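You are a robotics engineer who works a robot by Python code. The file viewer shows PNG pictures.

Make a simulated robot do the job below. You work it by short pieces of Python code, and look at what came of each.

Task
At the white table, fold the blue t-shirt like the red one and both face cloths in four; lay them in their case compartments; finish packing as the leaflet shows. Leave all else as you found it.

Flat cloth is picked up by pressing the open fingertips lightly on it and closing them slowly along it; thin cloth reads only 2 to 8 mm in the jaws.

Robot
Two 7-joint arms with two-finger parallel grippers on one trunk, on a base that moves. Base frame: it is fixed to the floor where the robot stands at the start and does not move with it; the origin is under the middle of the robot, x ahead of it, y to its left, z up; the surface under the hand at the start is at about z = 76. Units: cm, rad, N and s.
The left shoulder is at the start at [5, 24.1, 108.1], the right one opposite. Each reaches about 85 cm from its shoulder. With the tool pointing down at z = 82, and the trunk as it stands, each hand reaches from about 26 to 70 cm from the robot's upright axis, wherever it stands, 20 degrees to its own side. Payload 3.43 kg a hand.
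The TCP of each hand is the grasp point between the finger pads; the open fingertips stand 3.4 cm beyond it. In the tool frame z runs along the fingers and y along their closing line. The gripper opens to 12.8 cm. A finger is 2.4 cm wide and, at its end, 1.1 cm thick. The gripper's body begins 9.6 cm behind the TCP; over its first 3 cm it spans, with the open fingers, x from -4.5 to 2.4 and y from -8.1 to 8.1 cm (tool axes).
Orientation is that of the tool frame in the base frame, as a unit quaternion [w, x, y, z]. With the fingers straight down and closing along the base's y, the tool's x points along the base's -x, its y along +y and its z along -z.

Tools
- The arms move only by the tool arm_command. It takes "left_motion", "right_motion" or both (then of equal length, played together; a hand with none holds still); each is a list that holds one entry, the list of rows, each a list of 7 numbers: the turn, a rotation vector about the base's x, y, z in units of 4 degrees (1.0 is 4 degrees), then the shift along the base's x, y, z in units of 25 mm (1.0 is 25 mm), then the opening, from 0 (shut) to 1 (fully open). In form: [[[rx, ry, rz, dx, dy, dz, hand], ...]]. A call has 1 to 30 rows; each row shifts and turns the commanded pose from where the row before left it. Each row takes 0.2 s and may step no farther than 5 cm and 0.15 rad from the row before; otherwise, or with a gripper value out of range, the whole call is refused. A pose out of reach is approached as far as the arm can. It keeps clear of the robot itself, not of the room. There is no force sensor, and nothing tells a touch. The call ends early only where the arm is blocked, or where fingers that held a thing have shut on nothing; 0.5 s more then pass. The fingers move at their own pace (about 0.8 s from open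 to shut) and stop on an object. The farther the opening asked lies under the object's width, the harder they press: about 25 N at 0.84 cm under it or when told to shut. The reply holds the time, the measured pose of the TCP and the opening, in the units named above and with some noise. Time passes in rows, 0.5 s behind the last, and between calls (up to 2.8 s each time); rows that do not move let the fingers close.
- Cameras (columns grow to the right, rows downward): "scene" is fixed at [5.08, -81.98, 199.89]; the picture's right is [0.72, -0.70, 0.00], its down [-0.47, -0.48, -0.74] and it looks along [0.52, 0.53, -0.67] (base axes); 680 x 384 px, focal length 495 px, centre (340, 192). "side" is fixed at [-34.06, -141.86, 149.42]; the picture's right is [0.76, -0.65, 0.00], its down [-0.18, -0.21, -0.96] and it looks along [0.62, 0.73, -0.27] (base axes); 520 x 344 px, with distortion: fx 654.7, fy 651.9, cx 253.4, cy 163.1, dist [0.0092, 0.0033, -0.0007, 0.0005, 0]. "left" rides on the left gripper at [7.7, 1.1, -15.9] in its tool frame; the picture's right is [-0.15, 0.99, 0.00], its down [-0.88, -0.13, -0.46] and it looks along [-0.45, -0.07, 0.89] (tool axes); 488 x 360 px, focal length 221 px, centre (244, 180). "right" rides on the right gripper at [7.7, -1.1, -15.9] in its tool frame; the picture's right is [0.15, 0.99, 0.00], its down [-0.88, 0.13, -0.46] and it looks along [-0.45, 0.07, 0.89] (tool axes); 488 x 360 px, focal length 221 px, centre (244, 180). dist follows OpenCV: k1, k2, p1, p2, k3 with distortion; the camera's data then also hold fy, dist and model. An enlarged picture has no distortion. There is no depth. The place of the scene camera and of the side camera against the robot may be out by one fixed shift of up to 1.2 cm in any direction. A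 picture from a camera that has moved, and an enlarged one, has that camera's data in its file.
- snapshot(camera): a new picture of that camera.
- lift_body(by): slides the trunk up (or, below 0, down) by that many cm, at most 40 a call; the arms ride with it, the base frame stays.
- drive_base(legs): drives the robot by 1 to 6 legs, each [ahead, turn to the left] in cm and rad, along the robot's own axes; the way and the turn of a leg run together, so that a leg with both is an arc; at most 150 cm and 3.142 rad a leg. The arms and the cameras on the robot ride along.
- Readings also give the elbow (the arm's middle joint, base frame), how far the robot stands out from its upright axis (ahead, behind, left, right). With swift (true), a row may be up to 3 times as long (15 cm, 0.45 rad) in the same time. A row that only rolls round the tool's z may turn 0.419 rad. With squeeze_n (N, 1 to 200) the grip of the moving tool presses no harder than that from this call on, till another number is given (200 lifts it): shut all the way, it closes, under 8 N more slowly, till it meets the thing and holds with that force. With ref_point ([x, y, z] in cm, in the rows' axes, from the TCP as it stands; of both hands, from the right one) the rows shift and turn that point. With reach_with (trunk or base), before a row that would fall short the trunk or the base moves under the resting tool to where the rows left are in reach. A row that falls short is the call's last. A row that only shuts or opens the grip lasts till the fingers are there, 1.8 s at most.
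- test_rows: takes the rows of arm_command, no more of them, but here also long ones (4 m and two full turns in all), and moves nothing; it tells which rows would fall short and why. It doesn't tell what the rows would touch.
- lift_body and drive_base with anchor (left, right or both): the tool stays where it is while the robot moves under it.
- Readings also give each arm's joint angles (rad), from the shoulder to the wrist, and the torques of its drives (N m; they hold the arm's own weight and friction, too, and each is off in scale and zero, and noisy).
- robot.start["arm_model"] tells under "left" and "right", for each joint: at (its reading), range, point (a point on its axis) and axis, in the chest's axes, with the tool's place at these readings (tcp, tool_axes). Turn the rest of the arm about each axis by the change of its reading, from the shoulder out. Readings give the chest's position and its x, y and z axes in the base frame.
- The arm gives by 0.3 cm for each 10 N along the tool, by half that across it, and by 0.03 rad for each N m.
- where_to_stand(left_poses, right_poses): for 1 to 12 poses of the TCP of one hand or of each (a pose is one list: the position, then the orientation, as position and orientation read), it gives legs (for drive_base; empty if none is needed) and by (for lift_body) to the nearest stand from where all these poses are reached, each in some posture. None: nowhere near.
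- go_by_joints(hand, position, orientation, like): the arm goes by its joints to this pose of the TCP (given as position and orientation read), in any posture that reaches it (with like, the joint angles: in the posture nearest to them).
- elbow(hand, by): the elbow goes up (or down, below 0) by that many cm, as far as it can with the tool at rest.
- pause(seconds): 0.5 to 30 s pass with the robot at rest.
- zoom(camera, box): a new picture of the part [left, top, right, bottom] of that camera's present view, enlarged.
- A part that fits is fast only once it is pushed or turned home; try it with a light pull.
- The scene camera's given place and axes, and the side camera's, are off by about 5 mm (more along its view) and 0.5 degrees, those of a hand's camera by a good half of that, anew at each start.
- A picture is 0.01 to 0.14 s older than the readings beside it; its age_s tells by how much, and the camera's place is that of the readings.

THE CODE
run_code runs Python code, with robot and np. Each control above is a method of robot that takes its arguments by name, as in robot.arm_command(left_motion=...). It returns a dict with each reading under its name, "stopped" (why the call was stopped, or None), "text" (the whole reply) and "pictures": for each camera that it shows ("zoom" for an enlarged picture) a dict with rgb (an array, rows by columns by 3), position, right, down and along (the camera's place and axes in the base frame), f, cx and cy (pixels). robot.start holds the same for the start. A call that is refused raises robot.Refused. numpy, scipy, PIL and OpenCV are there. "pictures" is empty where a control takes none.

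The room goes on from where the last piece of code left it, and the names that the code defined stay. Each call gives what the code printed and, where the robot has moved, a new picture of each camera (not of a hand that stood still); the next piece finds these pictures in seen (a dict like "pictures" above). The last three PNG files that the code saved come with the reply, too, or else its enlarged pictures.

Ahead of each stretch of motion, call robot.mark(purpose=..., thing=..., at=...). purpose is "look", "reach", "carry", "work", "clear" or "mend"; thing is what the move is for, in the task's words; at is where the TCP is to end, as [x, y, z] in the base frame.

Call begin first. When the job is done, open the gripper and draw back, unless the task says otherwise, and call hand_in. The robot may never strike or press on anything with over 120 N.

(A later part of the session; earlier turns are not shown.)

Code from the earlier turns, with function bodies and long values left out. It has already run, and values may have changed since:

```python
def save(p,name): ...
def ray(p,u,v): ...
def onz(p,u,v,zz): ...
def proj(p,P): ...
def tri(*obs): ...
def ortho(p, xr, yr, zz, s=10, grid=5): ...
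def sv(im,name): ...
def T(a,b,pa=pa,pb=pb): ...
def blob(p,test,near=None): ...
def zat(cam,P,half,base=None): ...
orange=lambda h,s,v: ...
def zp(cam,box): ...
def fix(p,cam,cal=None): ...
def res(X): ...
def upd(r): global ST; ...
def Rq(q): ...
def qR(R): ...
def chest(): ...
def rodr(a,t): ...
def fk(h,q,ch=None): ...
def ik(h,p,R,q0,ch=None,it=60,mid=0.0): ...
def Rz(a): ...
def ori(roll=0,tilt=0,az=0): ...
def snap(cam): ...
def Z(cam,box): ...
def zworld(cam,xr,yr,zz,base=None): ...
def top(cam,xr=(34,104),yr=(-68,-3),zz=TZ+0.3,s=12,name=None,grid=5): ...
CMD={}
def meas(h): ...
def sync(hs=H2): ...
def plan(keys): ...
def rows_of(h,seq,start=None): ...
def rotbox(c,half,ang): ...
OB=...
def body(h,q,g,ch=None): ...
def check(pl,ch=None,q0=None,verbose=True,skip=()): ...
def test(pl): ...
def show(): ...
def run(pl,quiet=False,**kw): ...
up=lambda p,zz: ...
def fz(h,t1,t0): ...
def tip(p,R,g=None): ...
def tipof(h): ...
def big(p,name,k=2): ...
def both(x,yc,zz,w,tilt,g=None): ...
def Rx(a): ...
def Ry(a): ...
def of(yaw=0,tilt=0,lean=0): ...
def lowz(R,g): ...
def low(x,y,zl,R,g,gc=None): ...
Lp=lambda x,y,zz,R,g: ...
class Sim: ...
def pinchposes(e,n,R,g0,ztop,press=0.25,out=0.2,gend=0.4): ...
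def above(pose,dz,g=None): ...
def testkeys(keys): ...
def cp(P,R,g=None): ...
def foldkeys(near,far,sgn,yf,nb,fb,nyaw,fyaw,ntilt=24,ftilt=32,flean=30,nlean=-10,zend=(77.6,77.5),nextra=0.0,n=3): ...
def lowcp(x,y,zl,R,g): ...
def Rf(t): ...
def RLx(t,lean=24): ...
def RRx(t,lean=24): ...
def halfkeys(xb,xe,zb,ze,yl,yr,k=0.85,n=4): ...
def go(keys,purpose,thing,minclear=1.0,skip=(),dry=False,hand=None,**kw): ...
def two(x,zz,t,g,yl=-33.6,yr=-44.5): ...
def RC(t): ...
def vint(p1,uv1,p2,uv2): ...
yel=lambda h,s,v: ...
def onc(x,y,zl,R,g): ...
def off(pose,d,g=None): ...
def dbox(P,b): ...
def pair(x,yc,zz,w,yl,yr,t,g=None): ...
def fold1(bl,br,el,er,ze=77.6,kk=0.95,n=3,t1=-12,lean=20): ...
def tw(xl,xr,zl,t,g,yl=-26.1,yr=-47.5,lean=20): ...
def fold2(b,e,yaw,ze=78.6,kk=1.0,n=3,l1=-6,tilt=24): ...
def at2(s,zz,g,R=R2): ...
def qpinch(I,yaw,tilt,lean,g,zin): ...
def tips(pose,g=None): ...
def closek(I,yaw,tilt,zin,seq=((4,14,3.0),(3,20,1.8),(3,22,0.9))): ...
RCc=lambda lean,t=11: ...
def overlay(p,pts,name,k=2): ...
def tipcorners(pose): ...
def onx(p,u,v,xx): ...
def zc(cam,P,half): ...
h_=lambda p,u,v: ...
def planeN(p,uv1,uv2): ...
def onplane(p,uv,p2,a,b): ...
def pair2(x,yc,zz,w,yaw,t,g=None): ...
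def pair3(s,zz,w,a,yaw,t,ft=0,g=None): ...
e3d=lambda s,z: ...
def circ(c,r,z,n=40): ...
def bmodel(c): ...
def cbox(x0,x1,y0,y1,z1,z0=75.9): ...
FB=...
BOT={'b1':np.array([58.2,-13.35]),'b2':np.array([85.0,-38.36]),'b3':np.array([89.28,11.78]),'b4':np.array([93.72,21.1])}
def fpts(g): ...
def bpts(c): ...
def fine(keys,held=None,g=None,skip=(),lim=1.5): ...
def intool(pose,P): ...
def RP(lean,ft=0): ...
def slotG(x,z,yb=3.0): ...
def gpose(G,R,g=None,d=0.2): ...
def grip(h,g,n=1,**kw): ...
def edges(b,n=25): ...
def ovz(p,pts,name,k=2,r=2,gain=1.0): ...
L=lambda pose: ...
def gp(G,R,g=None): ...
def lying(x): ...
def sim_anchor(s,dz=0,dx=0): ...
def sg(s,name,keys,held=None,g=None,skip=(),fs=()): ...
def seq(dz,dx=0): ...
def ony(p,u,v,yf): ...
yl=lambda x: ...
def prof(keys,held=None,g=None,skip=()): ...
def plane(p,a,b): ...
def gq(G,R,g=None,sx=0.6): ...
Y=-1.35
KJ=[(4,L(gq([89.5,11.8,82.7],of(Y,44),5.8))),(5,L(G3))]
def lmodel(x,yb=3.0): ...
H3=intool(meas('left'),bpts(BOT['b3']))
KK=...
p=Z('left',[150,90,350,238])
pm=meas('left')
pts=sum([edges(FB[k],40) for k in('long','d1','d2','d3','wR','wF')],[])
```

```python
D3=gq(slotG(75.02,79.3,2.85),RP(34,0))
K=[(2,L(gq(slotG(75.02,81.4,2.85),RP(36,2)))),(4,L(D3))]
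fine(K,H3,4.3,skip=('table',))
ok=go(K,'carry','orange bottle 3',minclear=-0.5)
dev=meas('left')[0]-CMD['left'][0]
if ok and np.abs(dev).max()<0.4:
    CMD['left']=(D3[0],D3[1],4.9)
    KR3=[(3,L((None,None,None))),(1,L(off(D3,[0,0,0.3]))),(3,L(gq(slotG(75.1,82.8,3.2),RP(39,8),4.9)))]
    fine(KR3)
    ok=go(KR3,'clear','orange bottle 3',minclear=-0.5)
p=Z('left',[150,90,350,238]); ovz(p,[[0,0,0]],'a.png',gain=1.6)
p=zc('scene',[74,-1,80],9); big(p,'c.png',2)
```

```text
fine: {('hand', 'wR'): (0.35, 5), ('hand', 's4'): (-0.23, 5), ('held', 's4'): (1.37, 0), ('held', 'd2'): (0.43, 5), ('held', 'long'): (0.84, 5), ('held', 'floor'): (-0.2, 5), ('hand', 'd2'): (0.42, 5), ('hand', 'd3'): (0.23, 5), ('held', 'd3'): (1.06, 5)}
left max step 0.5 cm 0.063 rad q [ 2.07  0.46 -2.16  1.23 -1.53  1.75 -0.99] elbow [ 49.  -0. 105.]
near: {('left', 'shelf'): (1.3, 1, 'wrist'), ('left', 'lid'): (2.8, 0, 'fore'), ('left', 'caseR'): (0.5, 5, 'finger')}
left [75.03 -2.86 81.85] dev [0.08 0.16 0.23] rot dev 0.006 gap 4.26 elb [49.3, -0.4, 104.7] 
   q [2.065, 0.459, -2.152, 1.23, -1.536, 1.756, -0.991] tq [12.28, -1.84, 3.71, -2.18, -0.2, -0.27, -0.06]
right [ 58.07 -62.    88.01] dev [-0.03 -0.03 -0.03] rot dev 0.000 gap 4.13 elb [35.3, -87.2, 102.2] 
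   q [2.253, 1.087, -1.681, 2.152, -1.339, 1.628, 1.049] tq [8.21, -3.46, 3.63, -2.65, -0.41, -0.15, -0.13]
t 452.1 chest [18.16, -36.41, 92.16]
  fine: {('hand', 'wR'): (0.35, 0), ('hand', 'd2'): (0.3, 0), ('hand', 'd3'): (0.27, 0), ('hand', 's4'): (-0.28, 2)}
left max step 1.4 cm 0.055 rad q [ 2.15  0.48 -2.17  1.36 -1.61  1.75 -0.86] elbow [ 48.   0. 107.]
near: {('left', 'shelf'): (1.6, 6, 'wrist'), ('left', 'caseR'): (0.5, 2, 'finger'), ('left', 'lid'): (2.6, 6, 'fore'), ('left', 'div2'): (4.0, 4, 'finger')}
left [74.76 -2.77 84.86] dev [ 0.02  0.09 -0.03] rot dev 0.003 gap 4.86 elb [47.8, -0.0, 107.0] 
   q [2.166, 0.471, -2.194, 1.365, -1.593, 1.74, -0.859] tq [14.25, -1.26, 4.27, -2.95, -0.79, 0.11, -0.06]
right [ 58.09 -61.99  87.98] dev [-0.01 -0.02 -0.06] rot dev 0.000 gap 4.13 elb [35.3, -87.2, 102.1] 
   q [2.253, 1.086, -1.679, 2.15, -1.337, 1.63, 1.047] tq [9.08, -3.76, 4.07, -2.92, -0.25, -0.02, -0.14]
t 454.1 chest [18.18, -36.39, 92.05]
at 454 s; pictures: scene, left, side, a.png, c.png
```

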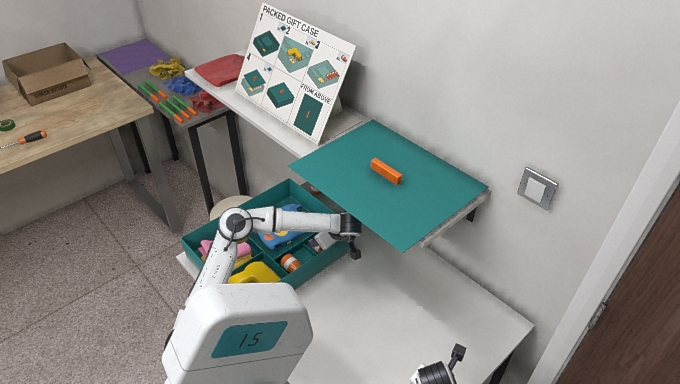

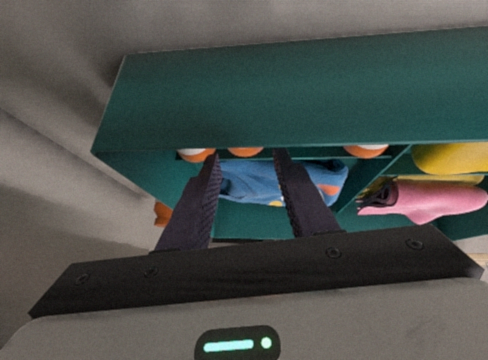

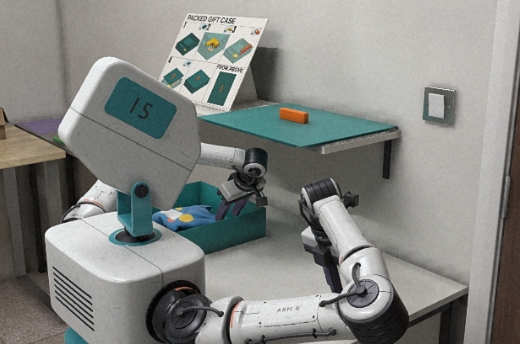

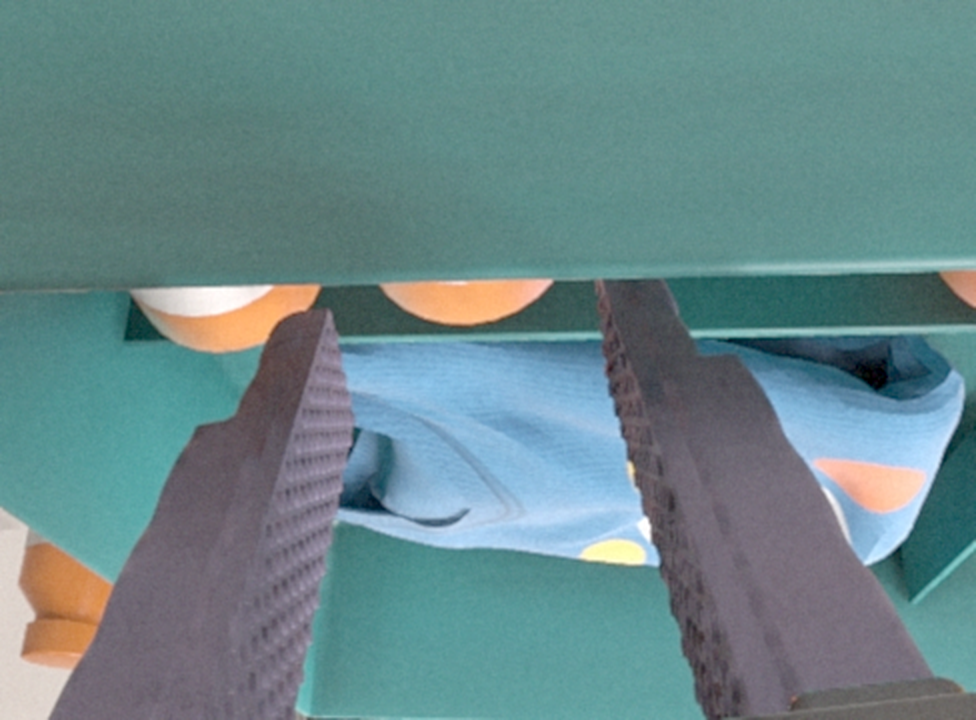

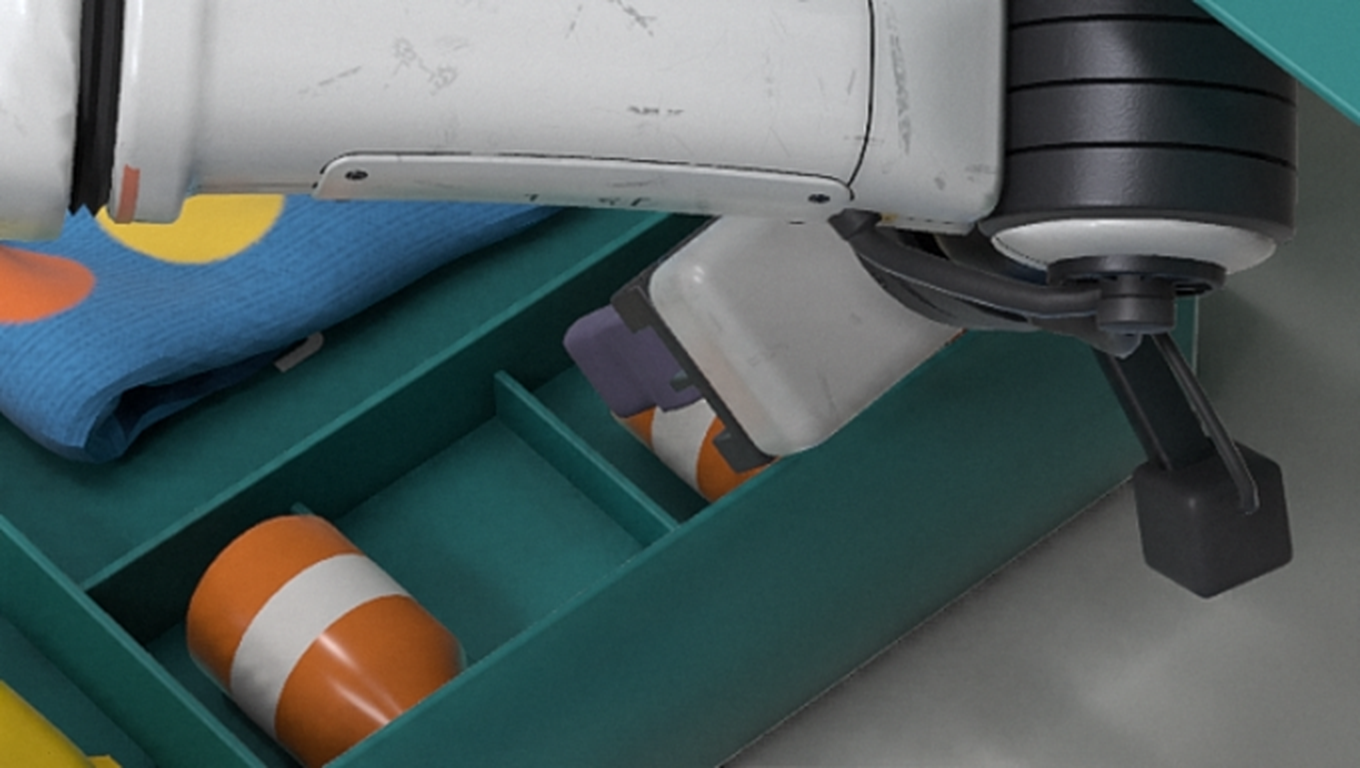

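```python
FB['s3']=lying(75.3)
BOT['b4']=np.array([93.8,21.1]); OB['b4']=(np.array([*BOT['b4'],79.8]),OB['b4'][1],None)
q0=np.array([1.86,0.7,-2.14,0.59,-1.42,0.83,0.42])
for yaw in(0,10,18,27):
    for t in(38,41,44,47):
        G=gq([*BOT['b4'],79.15],of(yaw,t),5.8,sx=0.2); q,e=ik('left',G[0],G[1],q0)
        W=G[0]+fpts(5.8)@G[1].T
        print(yaw,t,'q4 %.2f e %.2f'%(q[3],e),'wF %.2f wL %.2f'%(dbox(W,FB['wF']).min(),dbox(W,FB['wL']).min()))
```

```text
0 38 q4 0.50 e 3.25 wF 2.13 wL 1.60
0 41 q4 0.41 e 2.05 wF 1.61 wL 1.01
0 44 q4 0.30 e 0.95 wF 1.08 wL 0.42
0 47 q4 0.17 e 0.02 wF 0.56 wL 0.20
10 38 q4 0.24 e 1.48 wF 1.54 wL 1.67
10 41 q4 0.25 e 0.57 wF 1.07 wL 1.15
10 44 q4 0.39 e 0.01 wF 0.57 wL 0.76
10 47 q4 0.58 e 0.02 wF 0.07 wL 0.72
18 38 q4 0.28 e 1.08 wF 1.22 wL 2.37
18 41 q4 0.21 e 0.01 wF 0.74 wL 2.23
18 44 q4 0.52 e 0.00 wF 0.26 wL 2.17
18 47 q4 0.67 e 0.00 wF -0.10 wL 2.18
27 38 q4 0.29 e 0.98 wF 0.96 wL 3.23
27 41 q4 0.30 e 0.01 wF 0.53 wL 3.25
27 44 q4 0.55 e 0.00 wF 0.18 wL 3.23
27 47 q4 0.70 e 0.00 wF -0.15 wL 3.24
at 454 s; pictures: none, as the robot has not moved
```

```python
R4=of(24,43); G4=gq([*BOT['b4'],79.25],R4,5.7,sx=0.3)
KL=[(5,L(gp([77,4,86],RP(29,41),5.2))),(6,L(gp([82,12,87.8],Rz(12)@Rf(57)@of(-70,-4),5.5))),(8,L(gp([88.5,18.3,88.0],of(15,61),5.8))),(3,L(gp([92,20.3,85.3],of(24,54),5.9)))]
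prof(KL)
with Sim() as s:
    s.go(KL); prof([(6,L(G4))],skip=('b4',))
print(testkeys(KL+[(6,L(G4))]))
```

```text
0 [75.5 -0.  83.2] top 1.8 wrist [(1.06, 's3')] step 1.2 0.120 q2,4,6 [0.55 1.48 1.67] e0.0
1 [75.8  0.9 84. ] top 1.4 wrist [(1.28, 's3')] step 1.3 0.120 q2,4,6 [0.64 1.59 1.61] e0.0
2 [76.2  1.9 84.7] top 2.0 wrist [(1.63, 's3')] step 1.3 0.120 q2,4,6 [0.73 1.69 1.55] e0.0
3 [76.6  2.9 85.4] top 3.4 wrist [(2.0, 's3')] step 1.3 0.120 q2,4,6 [0.82 1.77 1.48] e0.0
4 [77.  4. 86.] top 5.1 wrist [(2.34, 's3')] step 1.3 0.120 q2,4,6 [0.91 1.86 1.42] e0.0
5 [77.4  5.2 86.4] top 5.3 wrist [(2.91, 's3')] step 1.4 0.110 q2,4,6 [0.99 1.86 1.37] e0.0
6 [78.1  6.6 86.7] top 5.5 wrist [(3.16, 'shirt')] step 1.7 0.110 q2,4,6 [1.06 1.85 1.3 ] e0.0
7 [79.   8.1 87.1] top 5.5 wrist [(3.24, 'shirt')] step 1.8 0.110 q2,4,6 [1.12 1.82 1.23] e0.0
8 [80.   9.6 87.4] top 5.7 wrist [(3.45, 'shirt')] step 1.8 0.110 q2,4,6 [1.17 1.79 1.15] e0.0
9 [81.1 10.9 87.6] top 5.9 wrist [(3.52, 'shirt')] step 1.7 0.110 q2,4,6 [1.21 1.75 1.06] e0.0
10 [82.  12.  87.8] top 6.4 wrist [(3.14, 'wF')] step 1.5 0.110 q2,4,6 [1.24 1.72 0.98] e0.0
11 [82.8 13.  87.8] top 6.3 wrist [(2.3, 'wF')] step 1.2 0.157 q2,4,6 [1.24 1.68 0.94] e0.0
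12 [83.5 13.9 87.8] top 5.6 cam [(1.47, 'wF')] step 1.2 0.157 q2,4,6 [1.24 1.63 0.91] e0.0
13 [84.2 14.7 87.9] top 4.6 cam [(0.95, 'wF')] step 1.1 0.157 q2,4,6 [1.24 1.59 0.87] e0.0
14 [85.  15.5 87.9] top 3.6 cam [(0.47, 'wF')] step 1.1 0.157 q2,4,6 [1.23 1.55 0.84] e0.0
15 [85.8 16.2 87.9] top 2.9 cam [(0.51, 'wF')] step 1.1 0.157 q2,4,6 [1.22 1.51 0.8 ] e0.0
16 [86.6 17.  88. ] top 2.4 cam [(1.5, 'wF')] step 1.1 0.157 q2,4,6 [1.21 1.47 0.77] e0.0
17 [87.5 17.6 88. ] top 2.0 cam [(2.57, 'wF')] step 1.1 0.157 q2,4,6 [1.19 1.42 0.74] e0.0
18 [88.5 18.3 88. ] top 1.9 cam [(2.56, 'wF')] step 1.2 0.157 q2,4,6 [1.17 1.37 0.71] e0.0
19 [89.5 19.  87.5] top 1.8 cam [(2.58, 'wF')] step 1.3 0.066 q2,4,6 [1.1  1.28 0.75] e0.0
20 [90.7 19.7 86.5] top 2.3 cam [(2.27, 'wF')] step 1.7 0.066 q2,4,6 [1.02 1.17 0.77] e0.0
21 [92.  20.3 85.3] top 3.0 cam [(1.78, 'b4')] step 1.8 0.066 q2,4,6 [0.93 1.04 0.79] e0.0
left max step 1.8 cm 0.157 rad q [ 2.01  0.93 -2.05  1.04 -1.84  0.79  0.7 ] elbow [ 42.  11. 100.]
near: {('left', 'shelf'): (1.8, 19, 'cam'), ('left', 'lid'): (1.4, 1, 'wrist'), ('left', 'caseR'): (3.0, 0, 'finger'), ('left', 'div2'): (3.1, 3, 'finger'), ('left', 'caseF'): (0.8, 14, 'finger'), ('left', 'b4'): (2.0, 21, 'finger'), ('left', 'caseL'): (3.7, 21, 'finger')}
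0 [92.3 20.5 84.3] top 3.6 wrist [(1.71, 'wF')] step 1.0 0.032 q2,4,6 [0.9  0.97 0.8 ] e0.0
1 [92.7 20.6 83.3] top 3.7 wrist [(1.35, 'wF')] step 1.0 0.032 q2,4,6 [0.87 0.9  0.81] e0.0
2 [93.  20.7 82.4] top 3.9 wrist [(1.04, 'wF')] step 1.0 0.032 q2,4,6 [0.84 0.82 0.82] e0.0
3 [93.3 20.9 81.4] top 4.2 wrist [(0.79, 'wF')] step 1.0 0.032 q2,4,6 [0.8  0.73 0.84] e0.0
4 [93.7 21.  80.4] top 4.6 wrist [(0.6, 'wF')] step 1.0 0.032 q2,4,6 [0.75 0.62 0.86] e0.0
5 [94.  21.2 79.5] top 5.0 wrist [(0.48, 'wF')] step 1.0 0.032 q2,4,6 [0.68 0.48 0.89] e0.0
every row is in reach
at 454 s; pictures: scene, side
```

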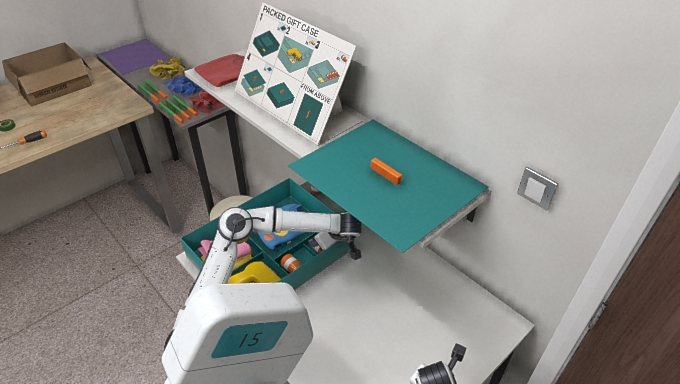

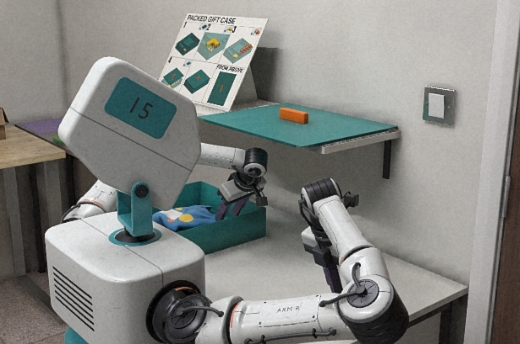

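```python
KL=[(5,L(gp([76.6,4,85.8],RP(30,41),5.2))),(6,L(gp([81,11.5,88.6],Rz(12)@Rf(58)@of(-68,-4),5.5))),(9,L(gp([88,18.0,88.5],of(15,64),5.8))),(3,L(gp([92,20.3,85.3],of(24,54),5.9)))]
fine(KL,lim=2)
ok=go(KL,'reach','orange bottle 4',minclear=1.0)
if ok:
    p=Z('left',[150,90,350,238]); ovz(p,bmodel(BOT['b4'])[::2]+edges(FB['wF'],60),'a.png',gain=1.4); pH4=p
    p=zc('scene',[72,-1,79],10); ovz(p,lmodel(63.7)+lmodel(80.75)+lmodel(75.3),'b.png',gain=1.3)
```

```text
fine: {('hand', 's3'): (0.93, 0), ('hand', 'wF'): (1.17, 15), ('hand', 'b4'): (1.78, 22)}
left max step 2.1 cm 0.136 rad q [ 2.02  0.93 -2.07  1.04 -1.83  0.79  0.7 ] elbow [ 42.  11. 100.]
near: {('left', 'shelf'): (2.0, 20, 'cam'), ('left', 'lid'): (1.7, 1, 'wrist'), ('left', 'caseR'): (2.9, 0, 'finger'), ('left', 'div2'): (2.8, 3, 'finger'), ('left', 'caseF'): (1.7, 15, 'finger'), ('left', 'b4'): (2.0, 22, 'finger'), ('left', 'caseL'): (3.7, 22, 'finger')}
left [89.79 19.36 87.16] dev [ 0.16  0.11 -0.02] rot dev 0.004 gap 5.76 elb [42.4, 11.3, 99.1] 
   q [1.97, 0.935, -1.983, 1.019, -1.854, 0.812, 0.672] tq [13.86, -4.25, 5.13, -1.31, -0.55, -0.81, -0.07]
right [ 58.1  -61.97  87.98] dev [ 0.    0.   -0.06] rot dev 0.002 gap 4.13 elb [35.3, -87.2, 102.2] 
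   q [2.253, 1.086, -1.679, 2.152, -1.339, 1.628, 1.049] tq [8.24, -2.99, 3.73, -2.67, -0.34, -0.12, -0.14]
t 459.1 chest [18.19, -36.38, 92.12]
at 459 s; pictures: scene, left, side, a.png, b.png
```

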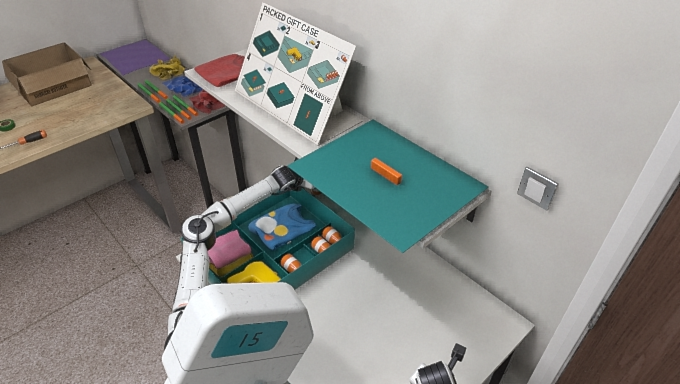

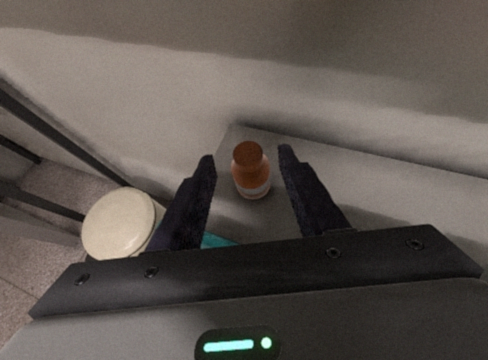

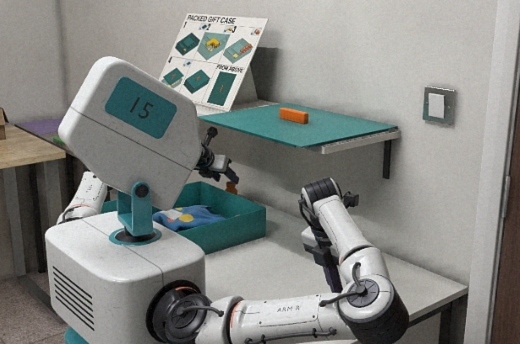

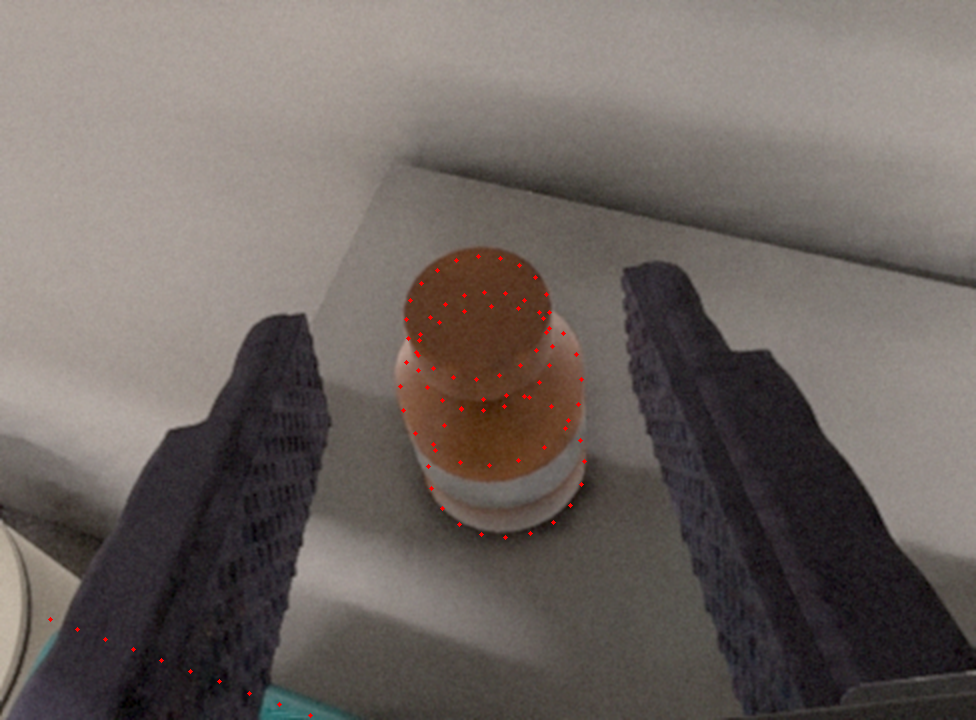

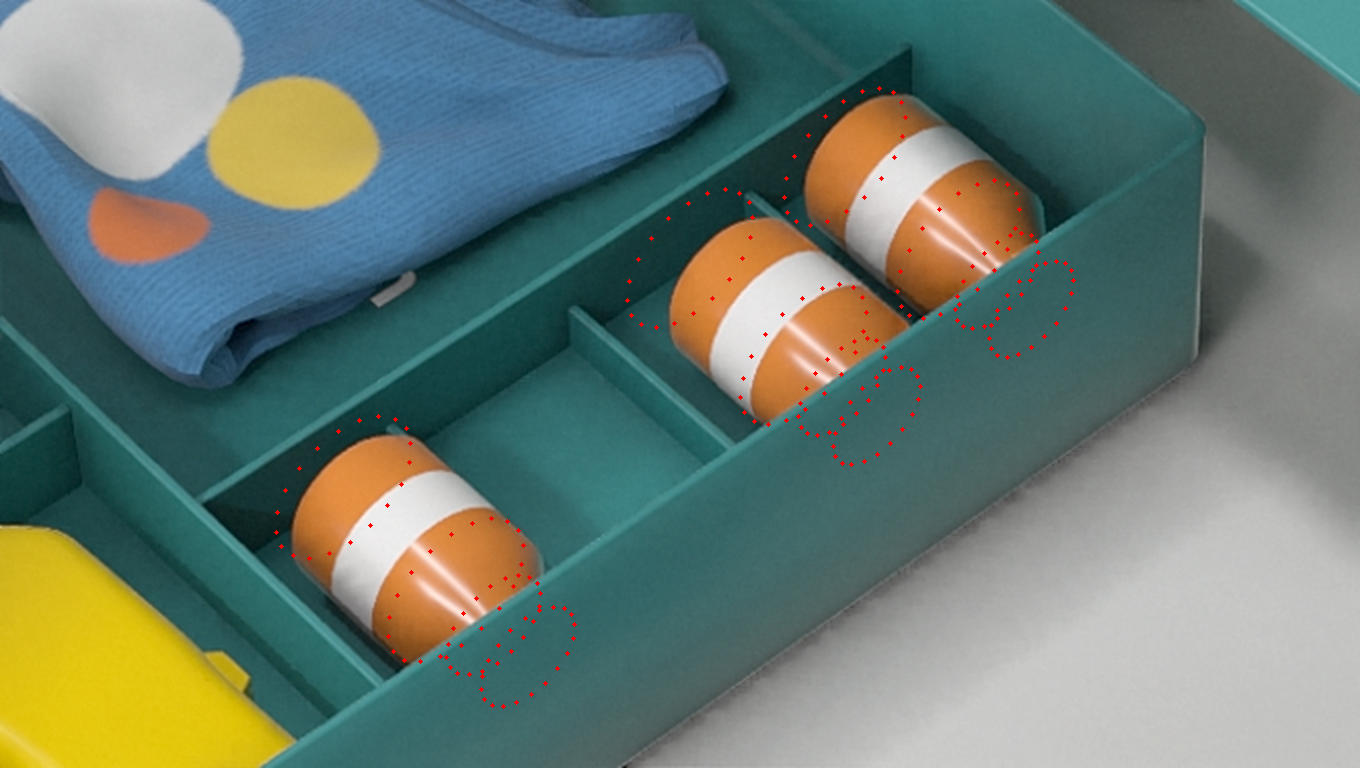

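```python
BOT['b4']=np.array([93.9,21.15]); OB['b4']=(np.array([*BOT['b4'],79.8]),OB['b4'][1],None)
G4=gq([BOT['b4'][0]-0.08,BOT['b4'][1]-0.05,79.25],R4,5.7,sx=0.3)
fine([(6,L(G4))])
ok=go([(6,L(G4))],'reach','orange bottle 4',skip=('b4',),minclear=0.2)
dev=meas('left')[0]-CMD['left'][0]
if ok and np.abs(dev).max()<0.3:
    grip('left',0,squeeze_n=12); H4=intool(meas('left'),bpts(BOT['b4']))
p=Z('left',[150,90,350,238]); ovz(p,bmodel(BOT['b4'])[::2],'a.png',gain=1.4)
KM=[(4,L(gq([93.3,20.8,83.5],of(24,53),0,sx=.3))),(4,L(gq([90.8,19.3,89.5],of(21,70),sx=.3))),(11,L(gq([80,11,90.0],Rz(10)@RP(6,56),sx=.3))),(8,L(gq([71.5,1.5,85.5],RP(34,18),sx=.3))),(3,L(gq(slotG(69.45,82.7,2.9),RP(37,3),sx=.3)))]
prof(KM,H4,4.3,skip=('b4',))
```

```text
fine: {('hand', 'b4'): (0.67, 5), ('hand', 'wF'): (0.49, 5)}
left max step 1.0 cm 0.032 rad q [ 1.78  0.68 -1.87  0.48 -1.52  0.9   0.26] elbow [49.  5. 97.]
near: {('left', 'shelf'): (3.6, 0, 'wrist'), ('left', 'caseL'): (3.2, 5, 'finger'), ('left', 'caseF'): (0.8, 5, 'finger')}
left [92.09 20.45 81.69] dev [ 0.06  0.15 -0.1 ] rot dev 0.007 gap 5.76 elb [48.6, 5.4, 96.5] 
   q [1.766, 0.681, -1.848, 0.456, -1.524, 0.902, 0.241] tq [15.94, -2.26, 2.75, -0.85, -0.29, -0.98, -0.06]
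right [ 58.11 -61.97  87.99] dev [ 0.01  0.   -0.05] rot dev 0.000 gap 4.13 elb [35.3, -87.2, 102.2] 
   q [2.253, 1.086, -1.679, 2.152, -1.339, 1.628, 1.047] tq [8.35, -3.3, 3.8, -2.85, -0.33, -0.11, -0.17]
t 460.9 chest [18.2, -36.38, 92.11]
None gap 4.27
0 [94.  21.2 80.4] top 4.8 wrist [(0.98, 'wF'), (0.94, 'table')] step 0.9 0.044 q2,4,6 [0.75 0.6  0.86] e0.0
1 [93.9 21.1 81.4] top 4.6 wrist [(1.27, 'wF'), (1.89, 'table')] step 1.0 0.044 q2,4,6 [0.8  0.72 0.83] e0.0
2 [93.7 21.  82.6] top 4.4 wrist [(1.64, 'wF'), (2.94, 'table')] step 1.1 0.044 q2,4,6 [0.84 0.82 0.8 ] e0.0
3 [93.5 20.9 83.7] top 4.3 wrist [(2.1, 'wF'), (4.06, 'table')] step 1.1 0.044 q2,4,6 [0.88 0.91 0.78] e0.0
4 [93.1 20.6 85.3] top 3.7 cam [(2.74, 'wF'), (5.45, 'wF')] step 1.5 0.075 q2,4,6 [0.94 1.03 0.73] e0.0
5 [92.5 20.3 87.2] top 2.8 cam [(3.65, 'wF'), (5.28, 'wF')] step 1.9 0.075 q2,4,6 [1.   1.15 0.71] e0.0
6 [91.7 19.8 88.9] top 2.2 cam [(4.5, 'wF'), (5.15, 'wF')] step 1.7 0.075 q2,4,6 [1.06 1.26 0.69] e0.0
7 [90.9 19.3 89.8] top 2.5 cam [(4.85, 'wF'), (4.88, 'wF')] step 1.2 0.075 q2,4,6 [1.12 1.36 0.67] e0.0
8 [90.  18.7 89.9] top 2.4 cam [(5.18, 'wF'), (4.1, 'wF')] step 1.0 0.154 q2,4,6 [1.15 1.41 0.67] e0.0
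9 [89.1 18.1 90. ] top 2.4 cam [(4.41, 'wF'), (3.21, 'wF')] step 1.1 0.154 q2,4,6 [1.17 1.45 0.68] e0.0
10 [88.2 17.4 90.1] top 2.7 cam [(3.69, 'wF'), (2.42, 'wF')] step 1.1 0.154 q2,4,6 [1.19 1.49 0.69] e0.0
11 [87.2 16.7 90.1] top 3.1 cam [(3.07, 'wF'), (1.82, 'wF')] step 1.2 0.154 q2,4,6 [1.21 1.53 0.72] e0.0
12 [86.2 15.9 90.2] top 3.8 cam [(2.38, 'wF'), (1.47, 'wF')] step 1.2 0.154 q2,4,6 [1.23 1.57 0.75] e0.0
13 [85.2 15.1 90.2] top 4.7 cam [(2.2, 'wF'), (1.36, 'wF')] step 1.3 0.154 q2,4,6 [1.25 1.61 0.79] e0.0
14 [84.1 14.3 90.2] top 5.7 cam [(2.67, 'wF'), (1.45, 'wF')] step 1.3 0.154 q2,4,6 [1.26 1.65 0.83] e0.0
15 [83.1 13.4 90.1] top 6.3 cam [(3.42, 'wF'), (1.75, 'wF')] step 1.3 0.154 q2,4,6 [1.26 1.69 0.88] e0.0
16 [82.  12.6 90.1] top 6.6 wrist [(4.13, 'wF'), (2.22, 'wF')] step 1.3 0.154 q2,4,6 [1.27 1.73 0.93] e0.0
17 [81.  11.6 90. ] top 6.6 wrist [(5.1, 'wF'), (2.79, 'wF')] step 1.3 0.154 q2,4,6 [1.27 1.76 0.98] e0.0
18 [80.1 10.7 90. ] top 6.1 body [(6.01, 'wF'), (3.42, 'wF')] step 1.3 0.154 q2,4,6 [1.26 1.8  1.03] e0.0
19 [79.   9.7 89.7] top 5.4 body [(6.1, 'shirt'), (4.09, 'wF')] step 1.4 0.096 q2,4,6 [1.2  1.8  1.13] e0.0
20 [77.9  8.6 89.3] top 4.8 body [(5.77, 'shirt'), (4.84, 'wF')] step 1.6 0.096 q2,4,6 [1.14 1.81 1.22] e0.0
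21 [76.7  7.3 88.8] top 4.4 wrist [(5.45, 'shirt'), (5.03, 'shirt')] step 1.8 0.096 q2,4,6 [1.06 1.81 1.31] e0.0
22 [75.6  5.9 88.1] top 3.6 wrist [(5.36, 'shirt'), (4.45, 'shirt')] step 1.8 0.096 q2,4,6 [0.99 1.8  1.39] e0.0
23 [74.5  4.6 87.5] top 2.9 wrist [(4.64, 's3'), (3.85, 'shirt')] step 1.8 0.096 q2,4,6 [0.91 1.79 1.46] e0.0
24 [73.4  3.3 86.7] top 2.1 wrist [(4.53, 's3'), (3.56, 'shirt')] step 1.8 0.096 q2,4,6 [0.83 1.77 1.53] e0.0
25 [72.4  2.2 86. ] top 1.5 wrist [(4.49, 's3'), (3.13, 's3')] step 1.6 0.096 q2,4,6 [0.76 1.74 1.59] e0.0
26 [71.5  1.3 85.3] top 1.0 wrist [(3.99, 's1'), (2.6, 's3')] step 1.4 0.096 q2,4,6 [0.68 1.7  1.64] e0.0
27 [70.8  0.5 84.5] top 0.7 wrist [(2.96, 's1'), (2.05, 's3')] step 1.3 0.089 q2,4,6 [0.63 1.65 1.68] e0.0
28 [70.1 -0.2 83.6] top 1.0 wrist [(1.9, 's1'), (1.85, 's3')] step 1.3 0.089 q2,4,6 [0.58 1.61 1.72] e0.0
29 [69.4 -0.8 82.5] top 1.8 wrist [(0.86, 's1'), (1.67, 'long')] step 1.3 0.089 q2,4,6 [0.54 1.56 1.76] e0.0
at 463 s; pictures: scene, left, side, a.png
```

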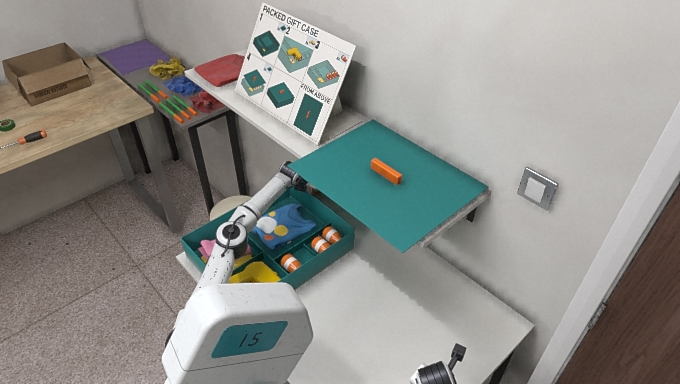

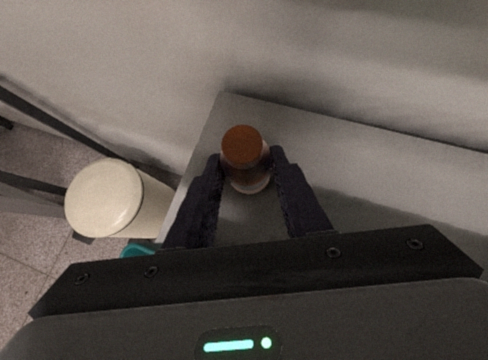

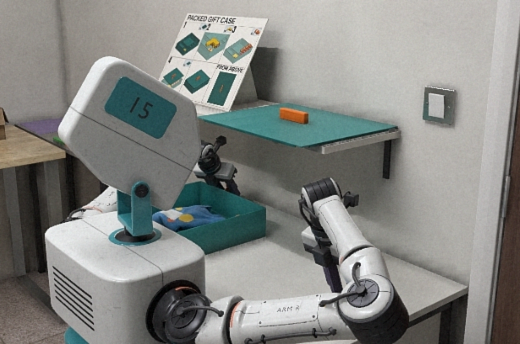

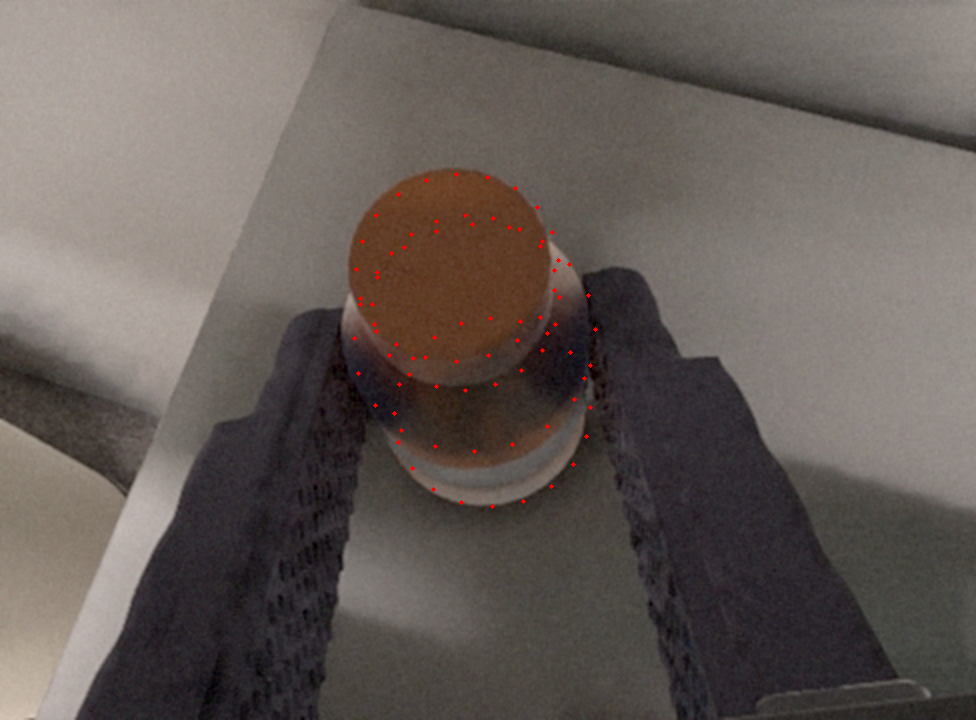

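```python
FB['s3']=lying(75.4)
KM=[(3,L(gq([93.3,20.8,83.2],of(24,52),0,sx=.3))),(4,L(gq([90.8,19.3,89.5],of(21,70),sx=.3))),(12,L(gq([80,11,89.8],Rz(10)@RP(7,56),sx=.3))),(8,L(gq([71.3,1.3,85.0],RP(39,20),sx=.3))),(3,L(gq(slotG(69.55,82.6,2.9),RP(39,4),sx=.3)))]
fine(KM,H4,4.3,skip=('b4','table'),lim=2)
ok=go(KM,'carry','orange bottle 4',skip=('b4',),minclear=0.8)
if ok:
    OB.pop('b4',None)
    p=Z('left',[150,90,350,238]); pm=meas('left'); pts=sum([edges(FB[k],40) for k in('long','d1','d2','d3','wR')],[])
    ovz(p,pts+list((pm[0]+H4@pm[1].T)[-48:]),'a.png',gain=1.8)
    D4=gq(slotG(69.55,79.1,2.9),RP(35,0),sx=.3)
    K=[(2,L(gq(slotG(69.55,81.3,2.9),RP(36.5,0.5),sx=.3))),(4,L(D4))]
    fine(K,H4,4.3,skip=('table',))
```

```text
fine: {('hand', 'wF'): (1.07, 0), ('held', 'wF'): (1.19, 13), ('held', 's3'): (1.86, 28), ('hand', 's1'): (0.77, 29), ('held', 'long'): (1.6, 29), ('hand', 'wR'): (1.82, 29), ('hand', 's3'): (1.11, 29), ('held', 'wR'): (1.76, 29), ('held', 's1'): (1.8, 29)}
left max step 2.0 cm 0.141 rad q [ 2.28  0.53 -2.26  1.57 -1.49  1.77 -0.79] elbow [ 45.   2. 109.]
near: {('left', 'caseF'): (2.1, 0, 'finger'), ('left', 'shelf'): (2.2, 5, 'cam'), ('left', 'lid'): (2.3, 28, 'wrist'), ('left', 'caseR'): (2.1, 29, 'finger')}
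left [69.44 -2.66 84.82] dev [ 0.11  0.14 -0.07] rot dev 0.008 gap 4.26 elb [45.7, 2.1, 108.4] 
   q [2.25, 0.543, -2.224, 1.564, -1.511, 1.794, -0.798] tq [12.96, -2.11, 4.77, -2.76, -0.74, 0.3, -0.08]
right [ 58.12 -61.95  88.01] dev [ 0.02  0.02 -0.03] rot dev 0.002 gap 4.13 elb [35.3, -87.2, 102.2] 
   q [2.251, 1.087, -1.681, 2.154, -1.339, 1.627, 1.049] tq [7.81, -2.78, 3.8, -2.51, -0.44, -0.2, -0.09]
t 468.9 chest [18.21, -36.37, 92.19]
  fine: {('hand', 's1'): (-0.14, 5), ('hand', 's3'): (-0.11, 5), ('held', 'long'): (0.96, 5), ('hand', 'wR'): (0.4, 5), ('held', 's1'): (1.44, 4), ('held', 'd2'): (0.57, 5), ('hand', 'd1'): (0.18, 5), ('hand', 'd2'): (0.46, 5), ('held', 'floor'): (0.08, 5), ('held', 'd1'): (1.11, 5)}
at 469 s; pictures: scene, left, side, a.png
```

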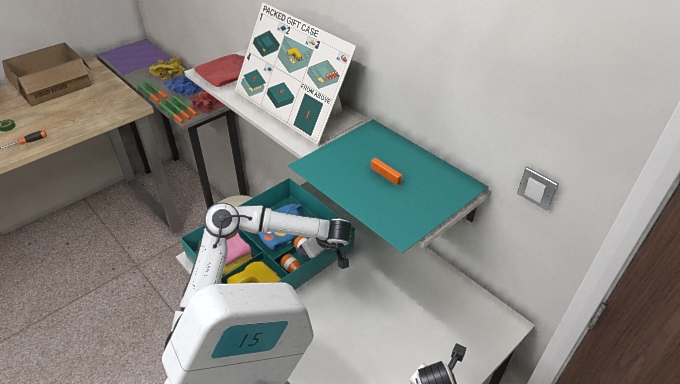

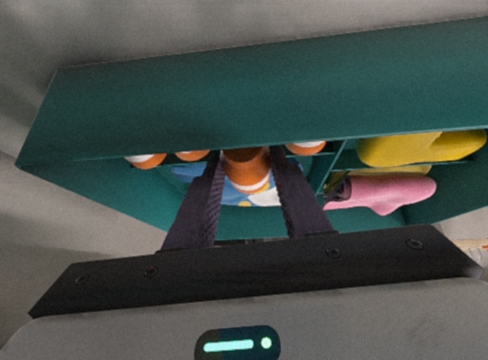

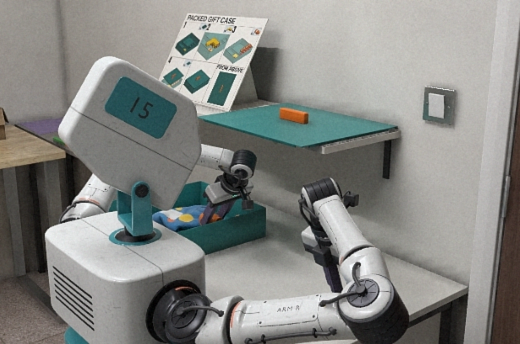

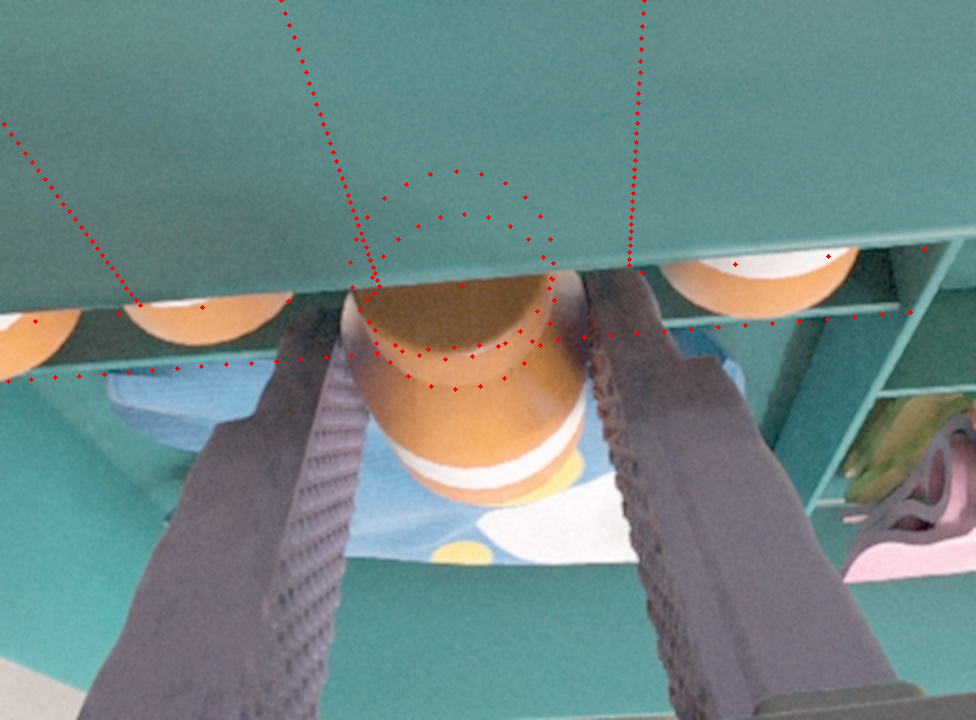

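```python
D4=gq(slotG(69.47,79.1,2.9),RP(35,0),sx=.3)
K=[(2,L(gq(slotG(69.47,81.3,2.9),RP(36.5,0.5),sx=.3))),(4,L(D4))]
ok=go(K,'carry','orange bottle 4',minclear=-0.5)
dev=meas('left')[0]-CMD['left'][0]
if ok and np.abs(dev).max()<0.4:
    CMD['left']=(D4[0],D4[1],4.85)
    KR4=[(3,L((None,None,None))),(1,L(off(D4,[0,0,0.3]))),(3,L(gq(slotG(69.3,83.0,3.2),RP(37,5),4.85,sx=.3)))]
    fine(KR4)
    ok=go(KR4,'clear','orange bottle 4',minclear=-0.5)
p=Z('left',[120,80,370,264]); ovz(p,[[0,0,0]],'a.png',gain=1.6)
p=zc('scene',[72,-1,80],9); big(p,'c.png',2)
```

```text
left max step 0.6 cm 0.038 rad q [ 2.19  0.56 -2.22  1.54 -1.48  1.75 -0.83] elbow [ 46.   3. 107.]
near: {('left', 'shelf'): (3.6, 1, 'wrist'), ('left', 'lid'): (2.8, 0, 'wrist'), ('left', 'caseR'): (0.6, 5, 'finger'), ('left', 'div2'): (3.8, 5, 'finger')}
left [69.55 -2.5  81.55] dev [0.14 0.13 0.  ] rot dev 0.010 gap 4.26 elb [46.6, 2.6, 106.7] 
   q [2.18, 0.562, -2.218, 1.524, -1.487, 1.759, -0.838] tq [12.2, -2.86, 4.72, -3.06, -0.44, -0.07, -0.12]
right [ 58.1  -61.98  87.99] dev [ 0.   -0.01 -0.05] rot dev 0.000 gap 4.13 elb [35.3, -87.2, 102.2] 
   q [2.251, 1.087, -1.681, 2.154, -1.339, 1.627, 1.049] tq [8.41, -3.5, 3.61, -2.41, -0.39, -0.08, -0.05]
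t 470.6 chest [18.19, -36.39, 92.18]
  fine: {('hand', 'wR'): (0.4, 2), ('hand', 'd1'): (0.22, 2), ('hand', 'd2'): (0.29, 2), ('hand', 's1'): (-0.36, 2), ('hand', 's3'): (-0.3, 2)}
left max step 1.6 cm 0.031 rad q [ 2.27  0.59 -2.21  1.6  -1.52  1.78 -0.79] elbow [ 45.   3. 109.]
near: {('left', 'caseR'): (0.6, 2, 'finger'), ('left', 'div2'): (3.7, 4, 'finger'), ('left', 'lid'): (1.7, 6, 'wrist')}
left [69.15 -2.3  85.28] dev [ 0.11  0.11 -0.09] rot dev 0.006 gap 4.86 elb [45.0, 3.2, 108.4] 
   q [2.265, 0.585, -2.203, 1.592, -1.52, 1.791, -0.796] tq [12.73, -2.13, 4.96, -3.23, -0.52, 0.26, -0.15]
right [ 58.11 -61.98  87.98] dev [ 0.01 -0.01 -0.06] rot dev 0.000 gap 4.13 elb [35.3, -87.2, 102.2] 
   q [2.251, 1.087, -1.681, 2.154, -1.339, 1.627, 1.049] tq [8.63, -3.2, 3.76, -2.55, -0.37, -0.05, -0.12]
t 472.7 chest [18.2, -36.38, 92.17]
at 473 s; pictures: scene, left, side, a.png, c.png
```

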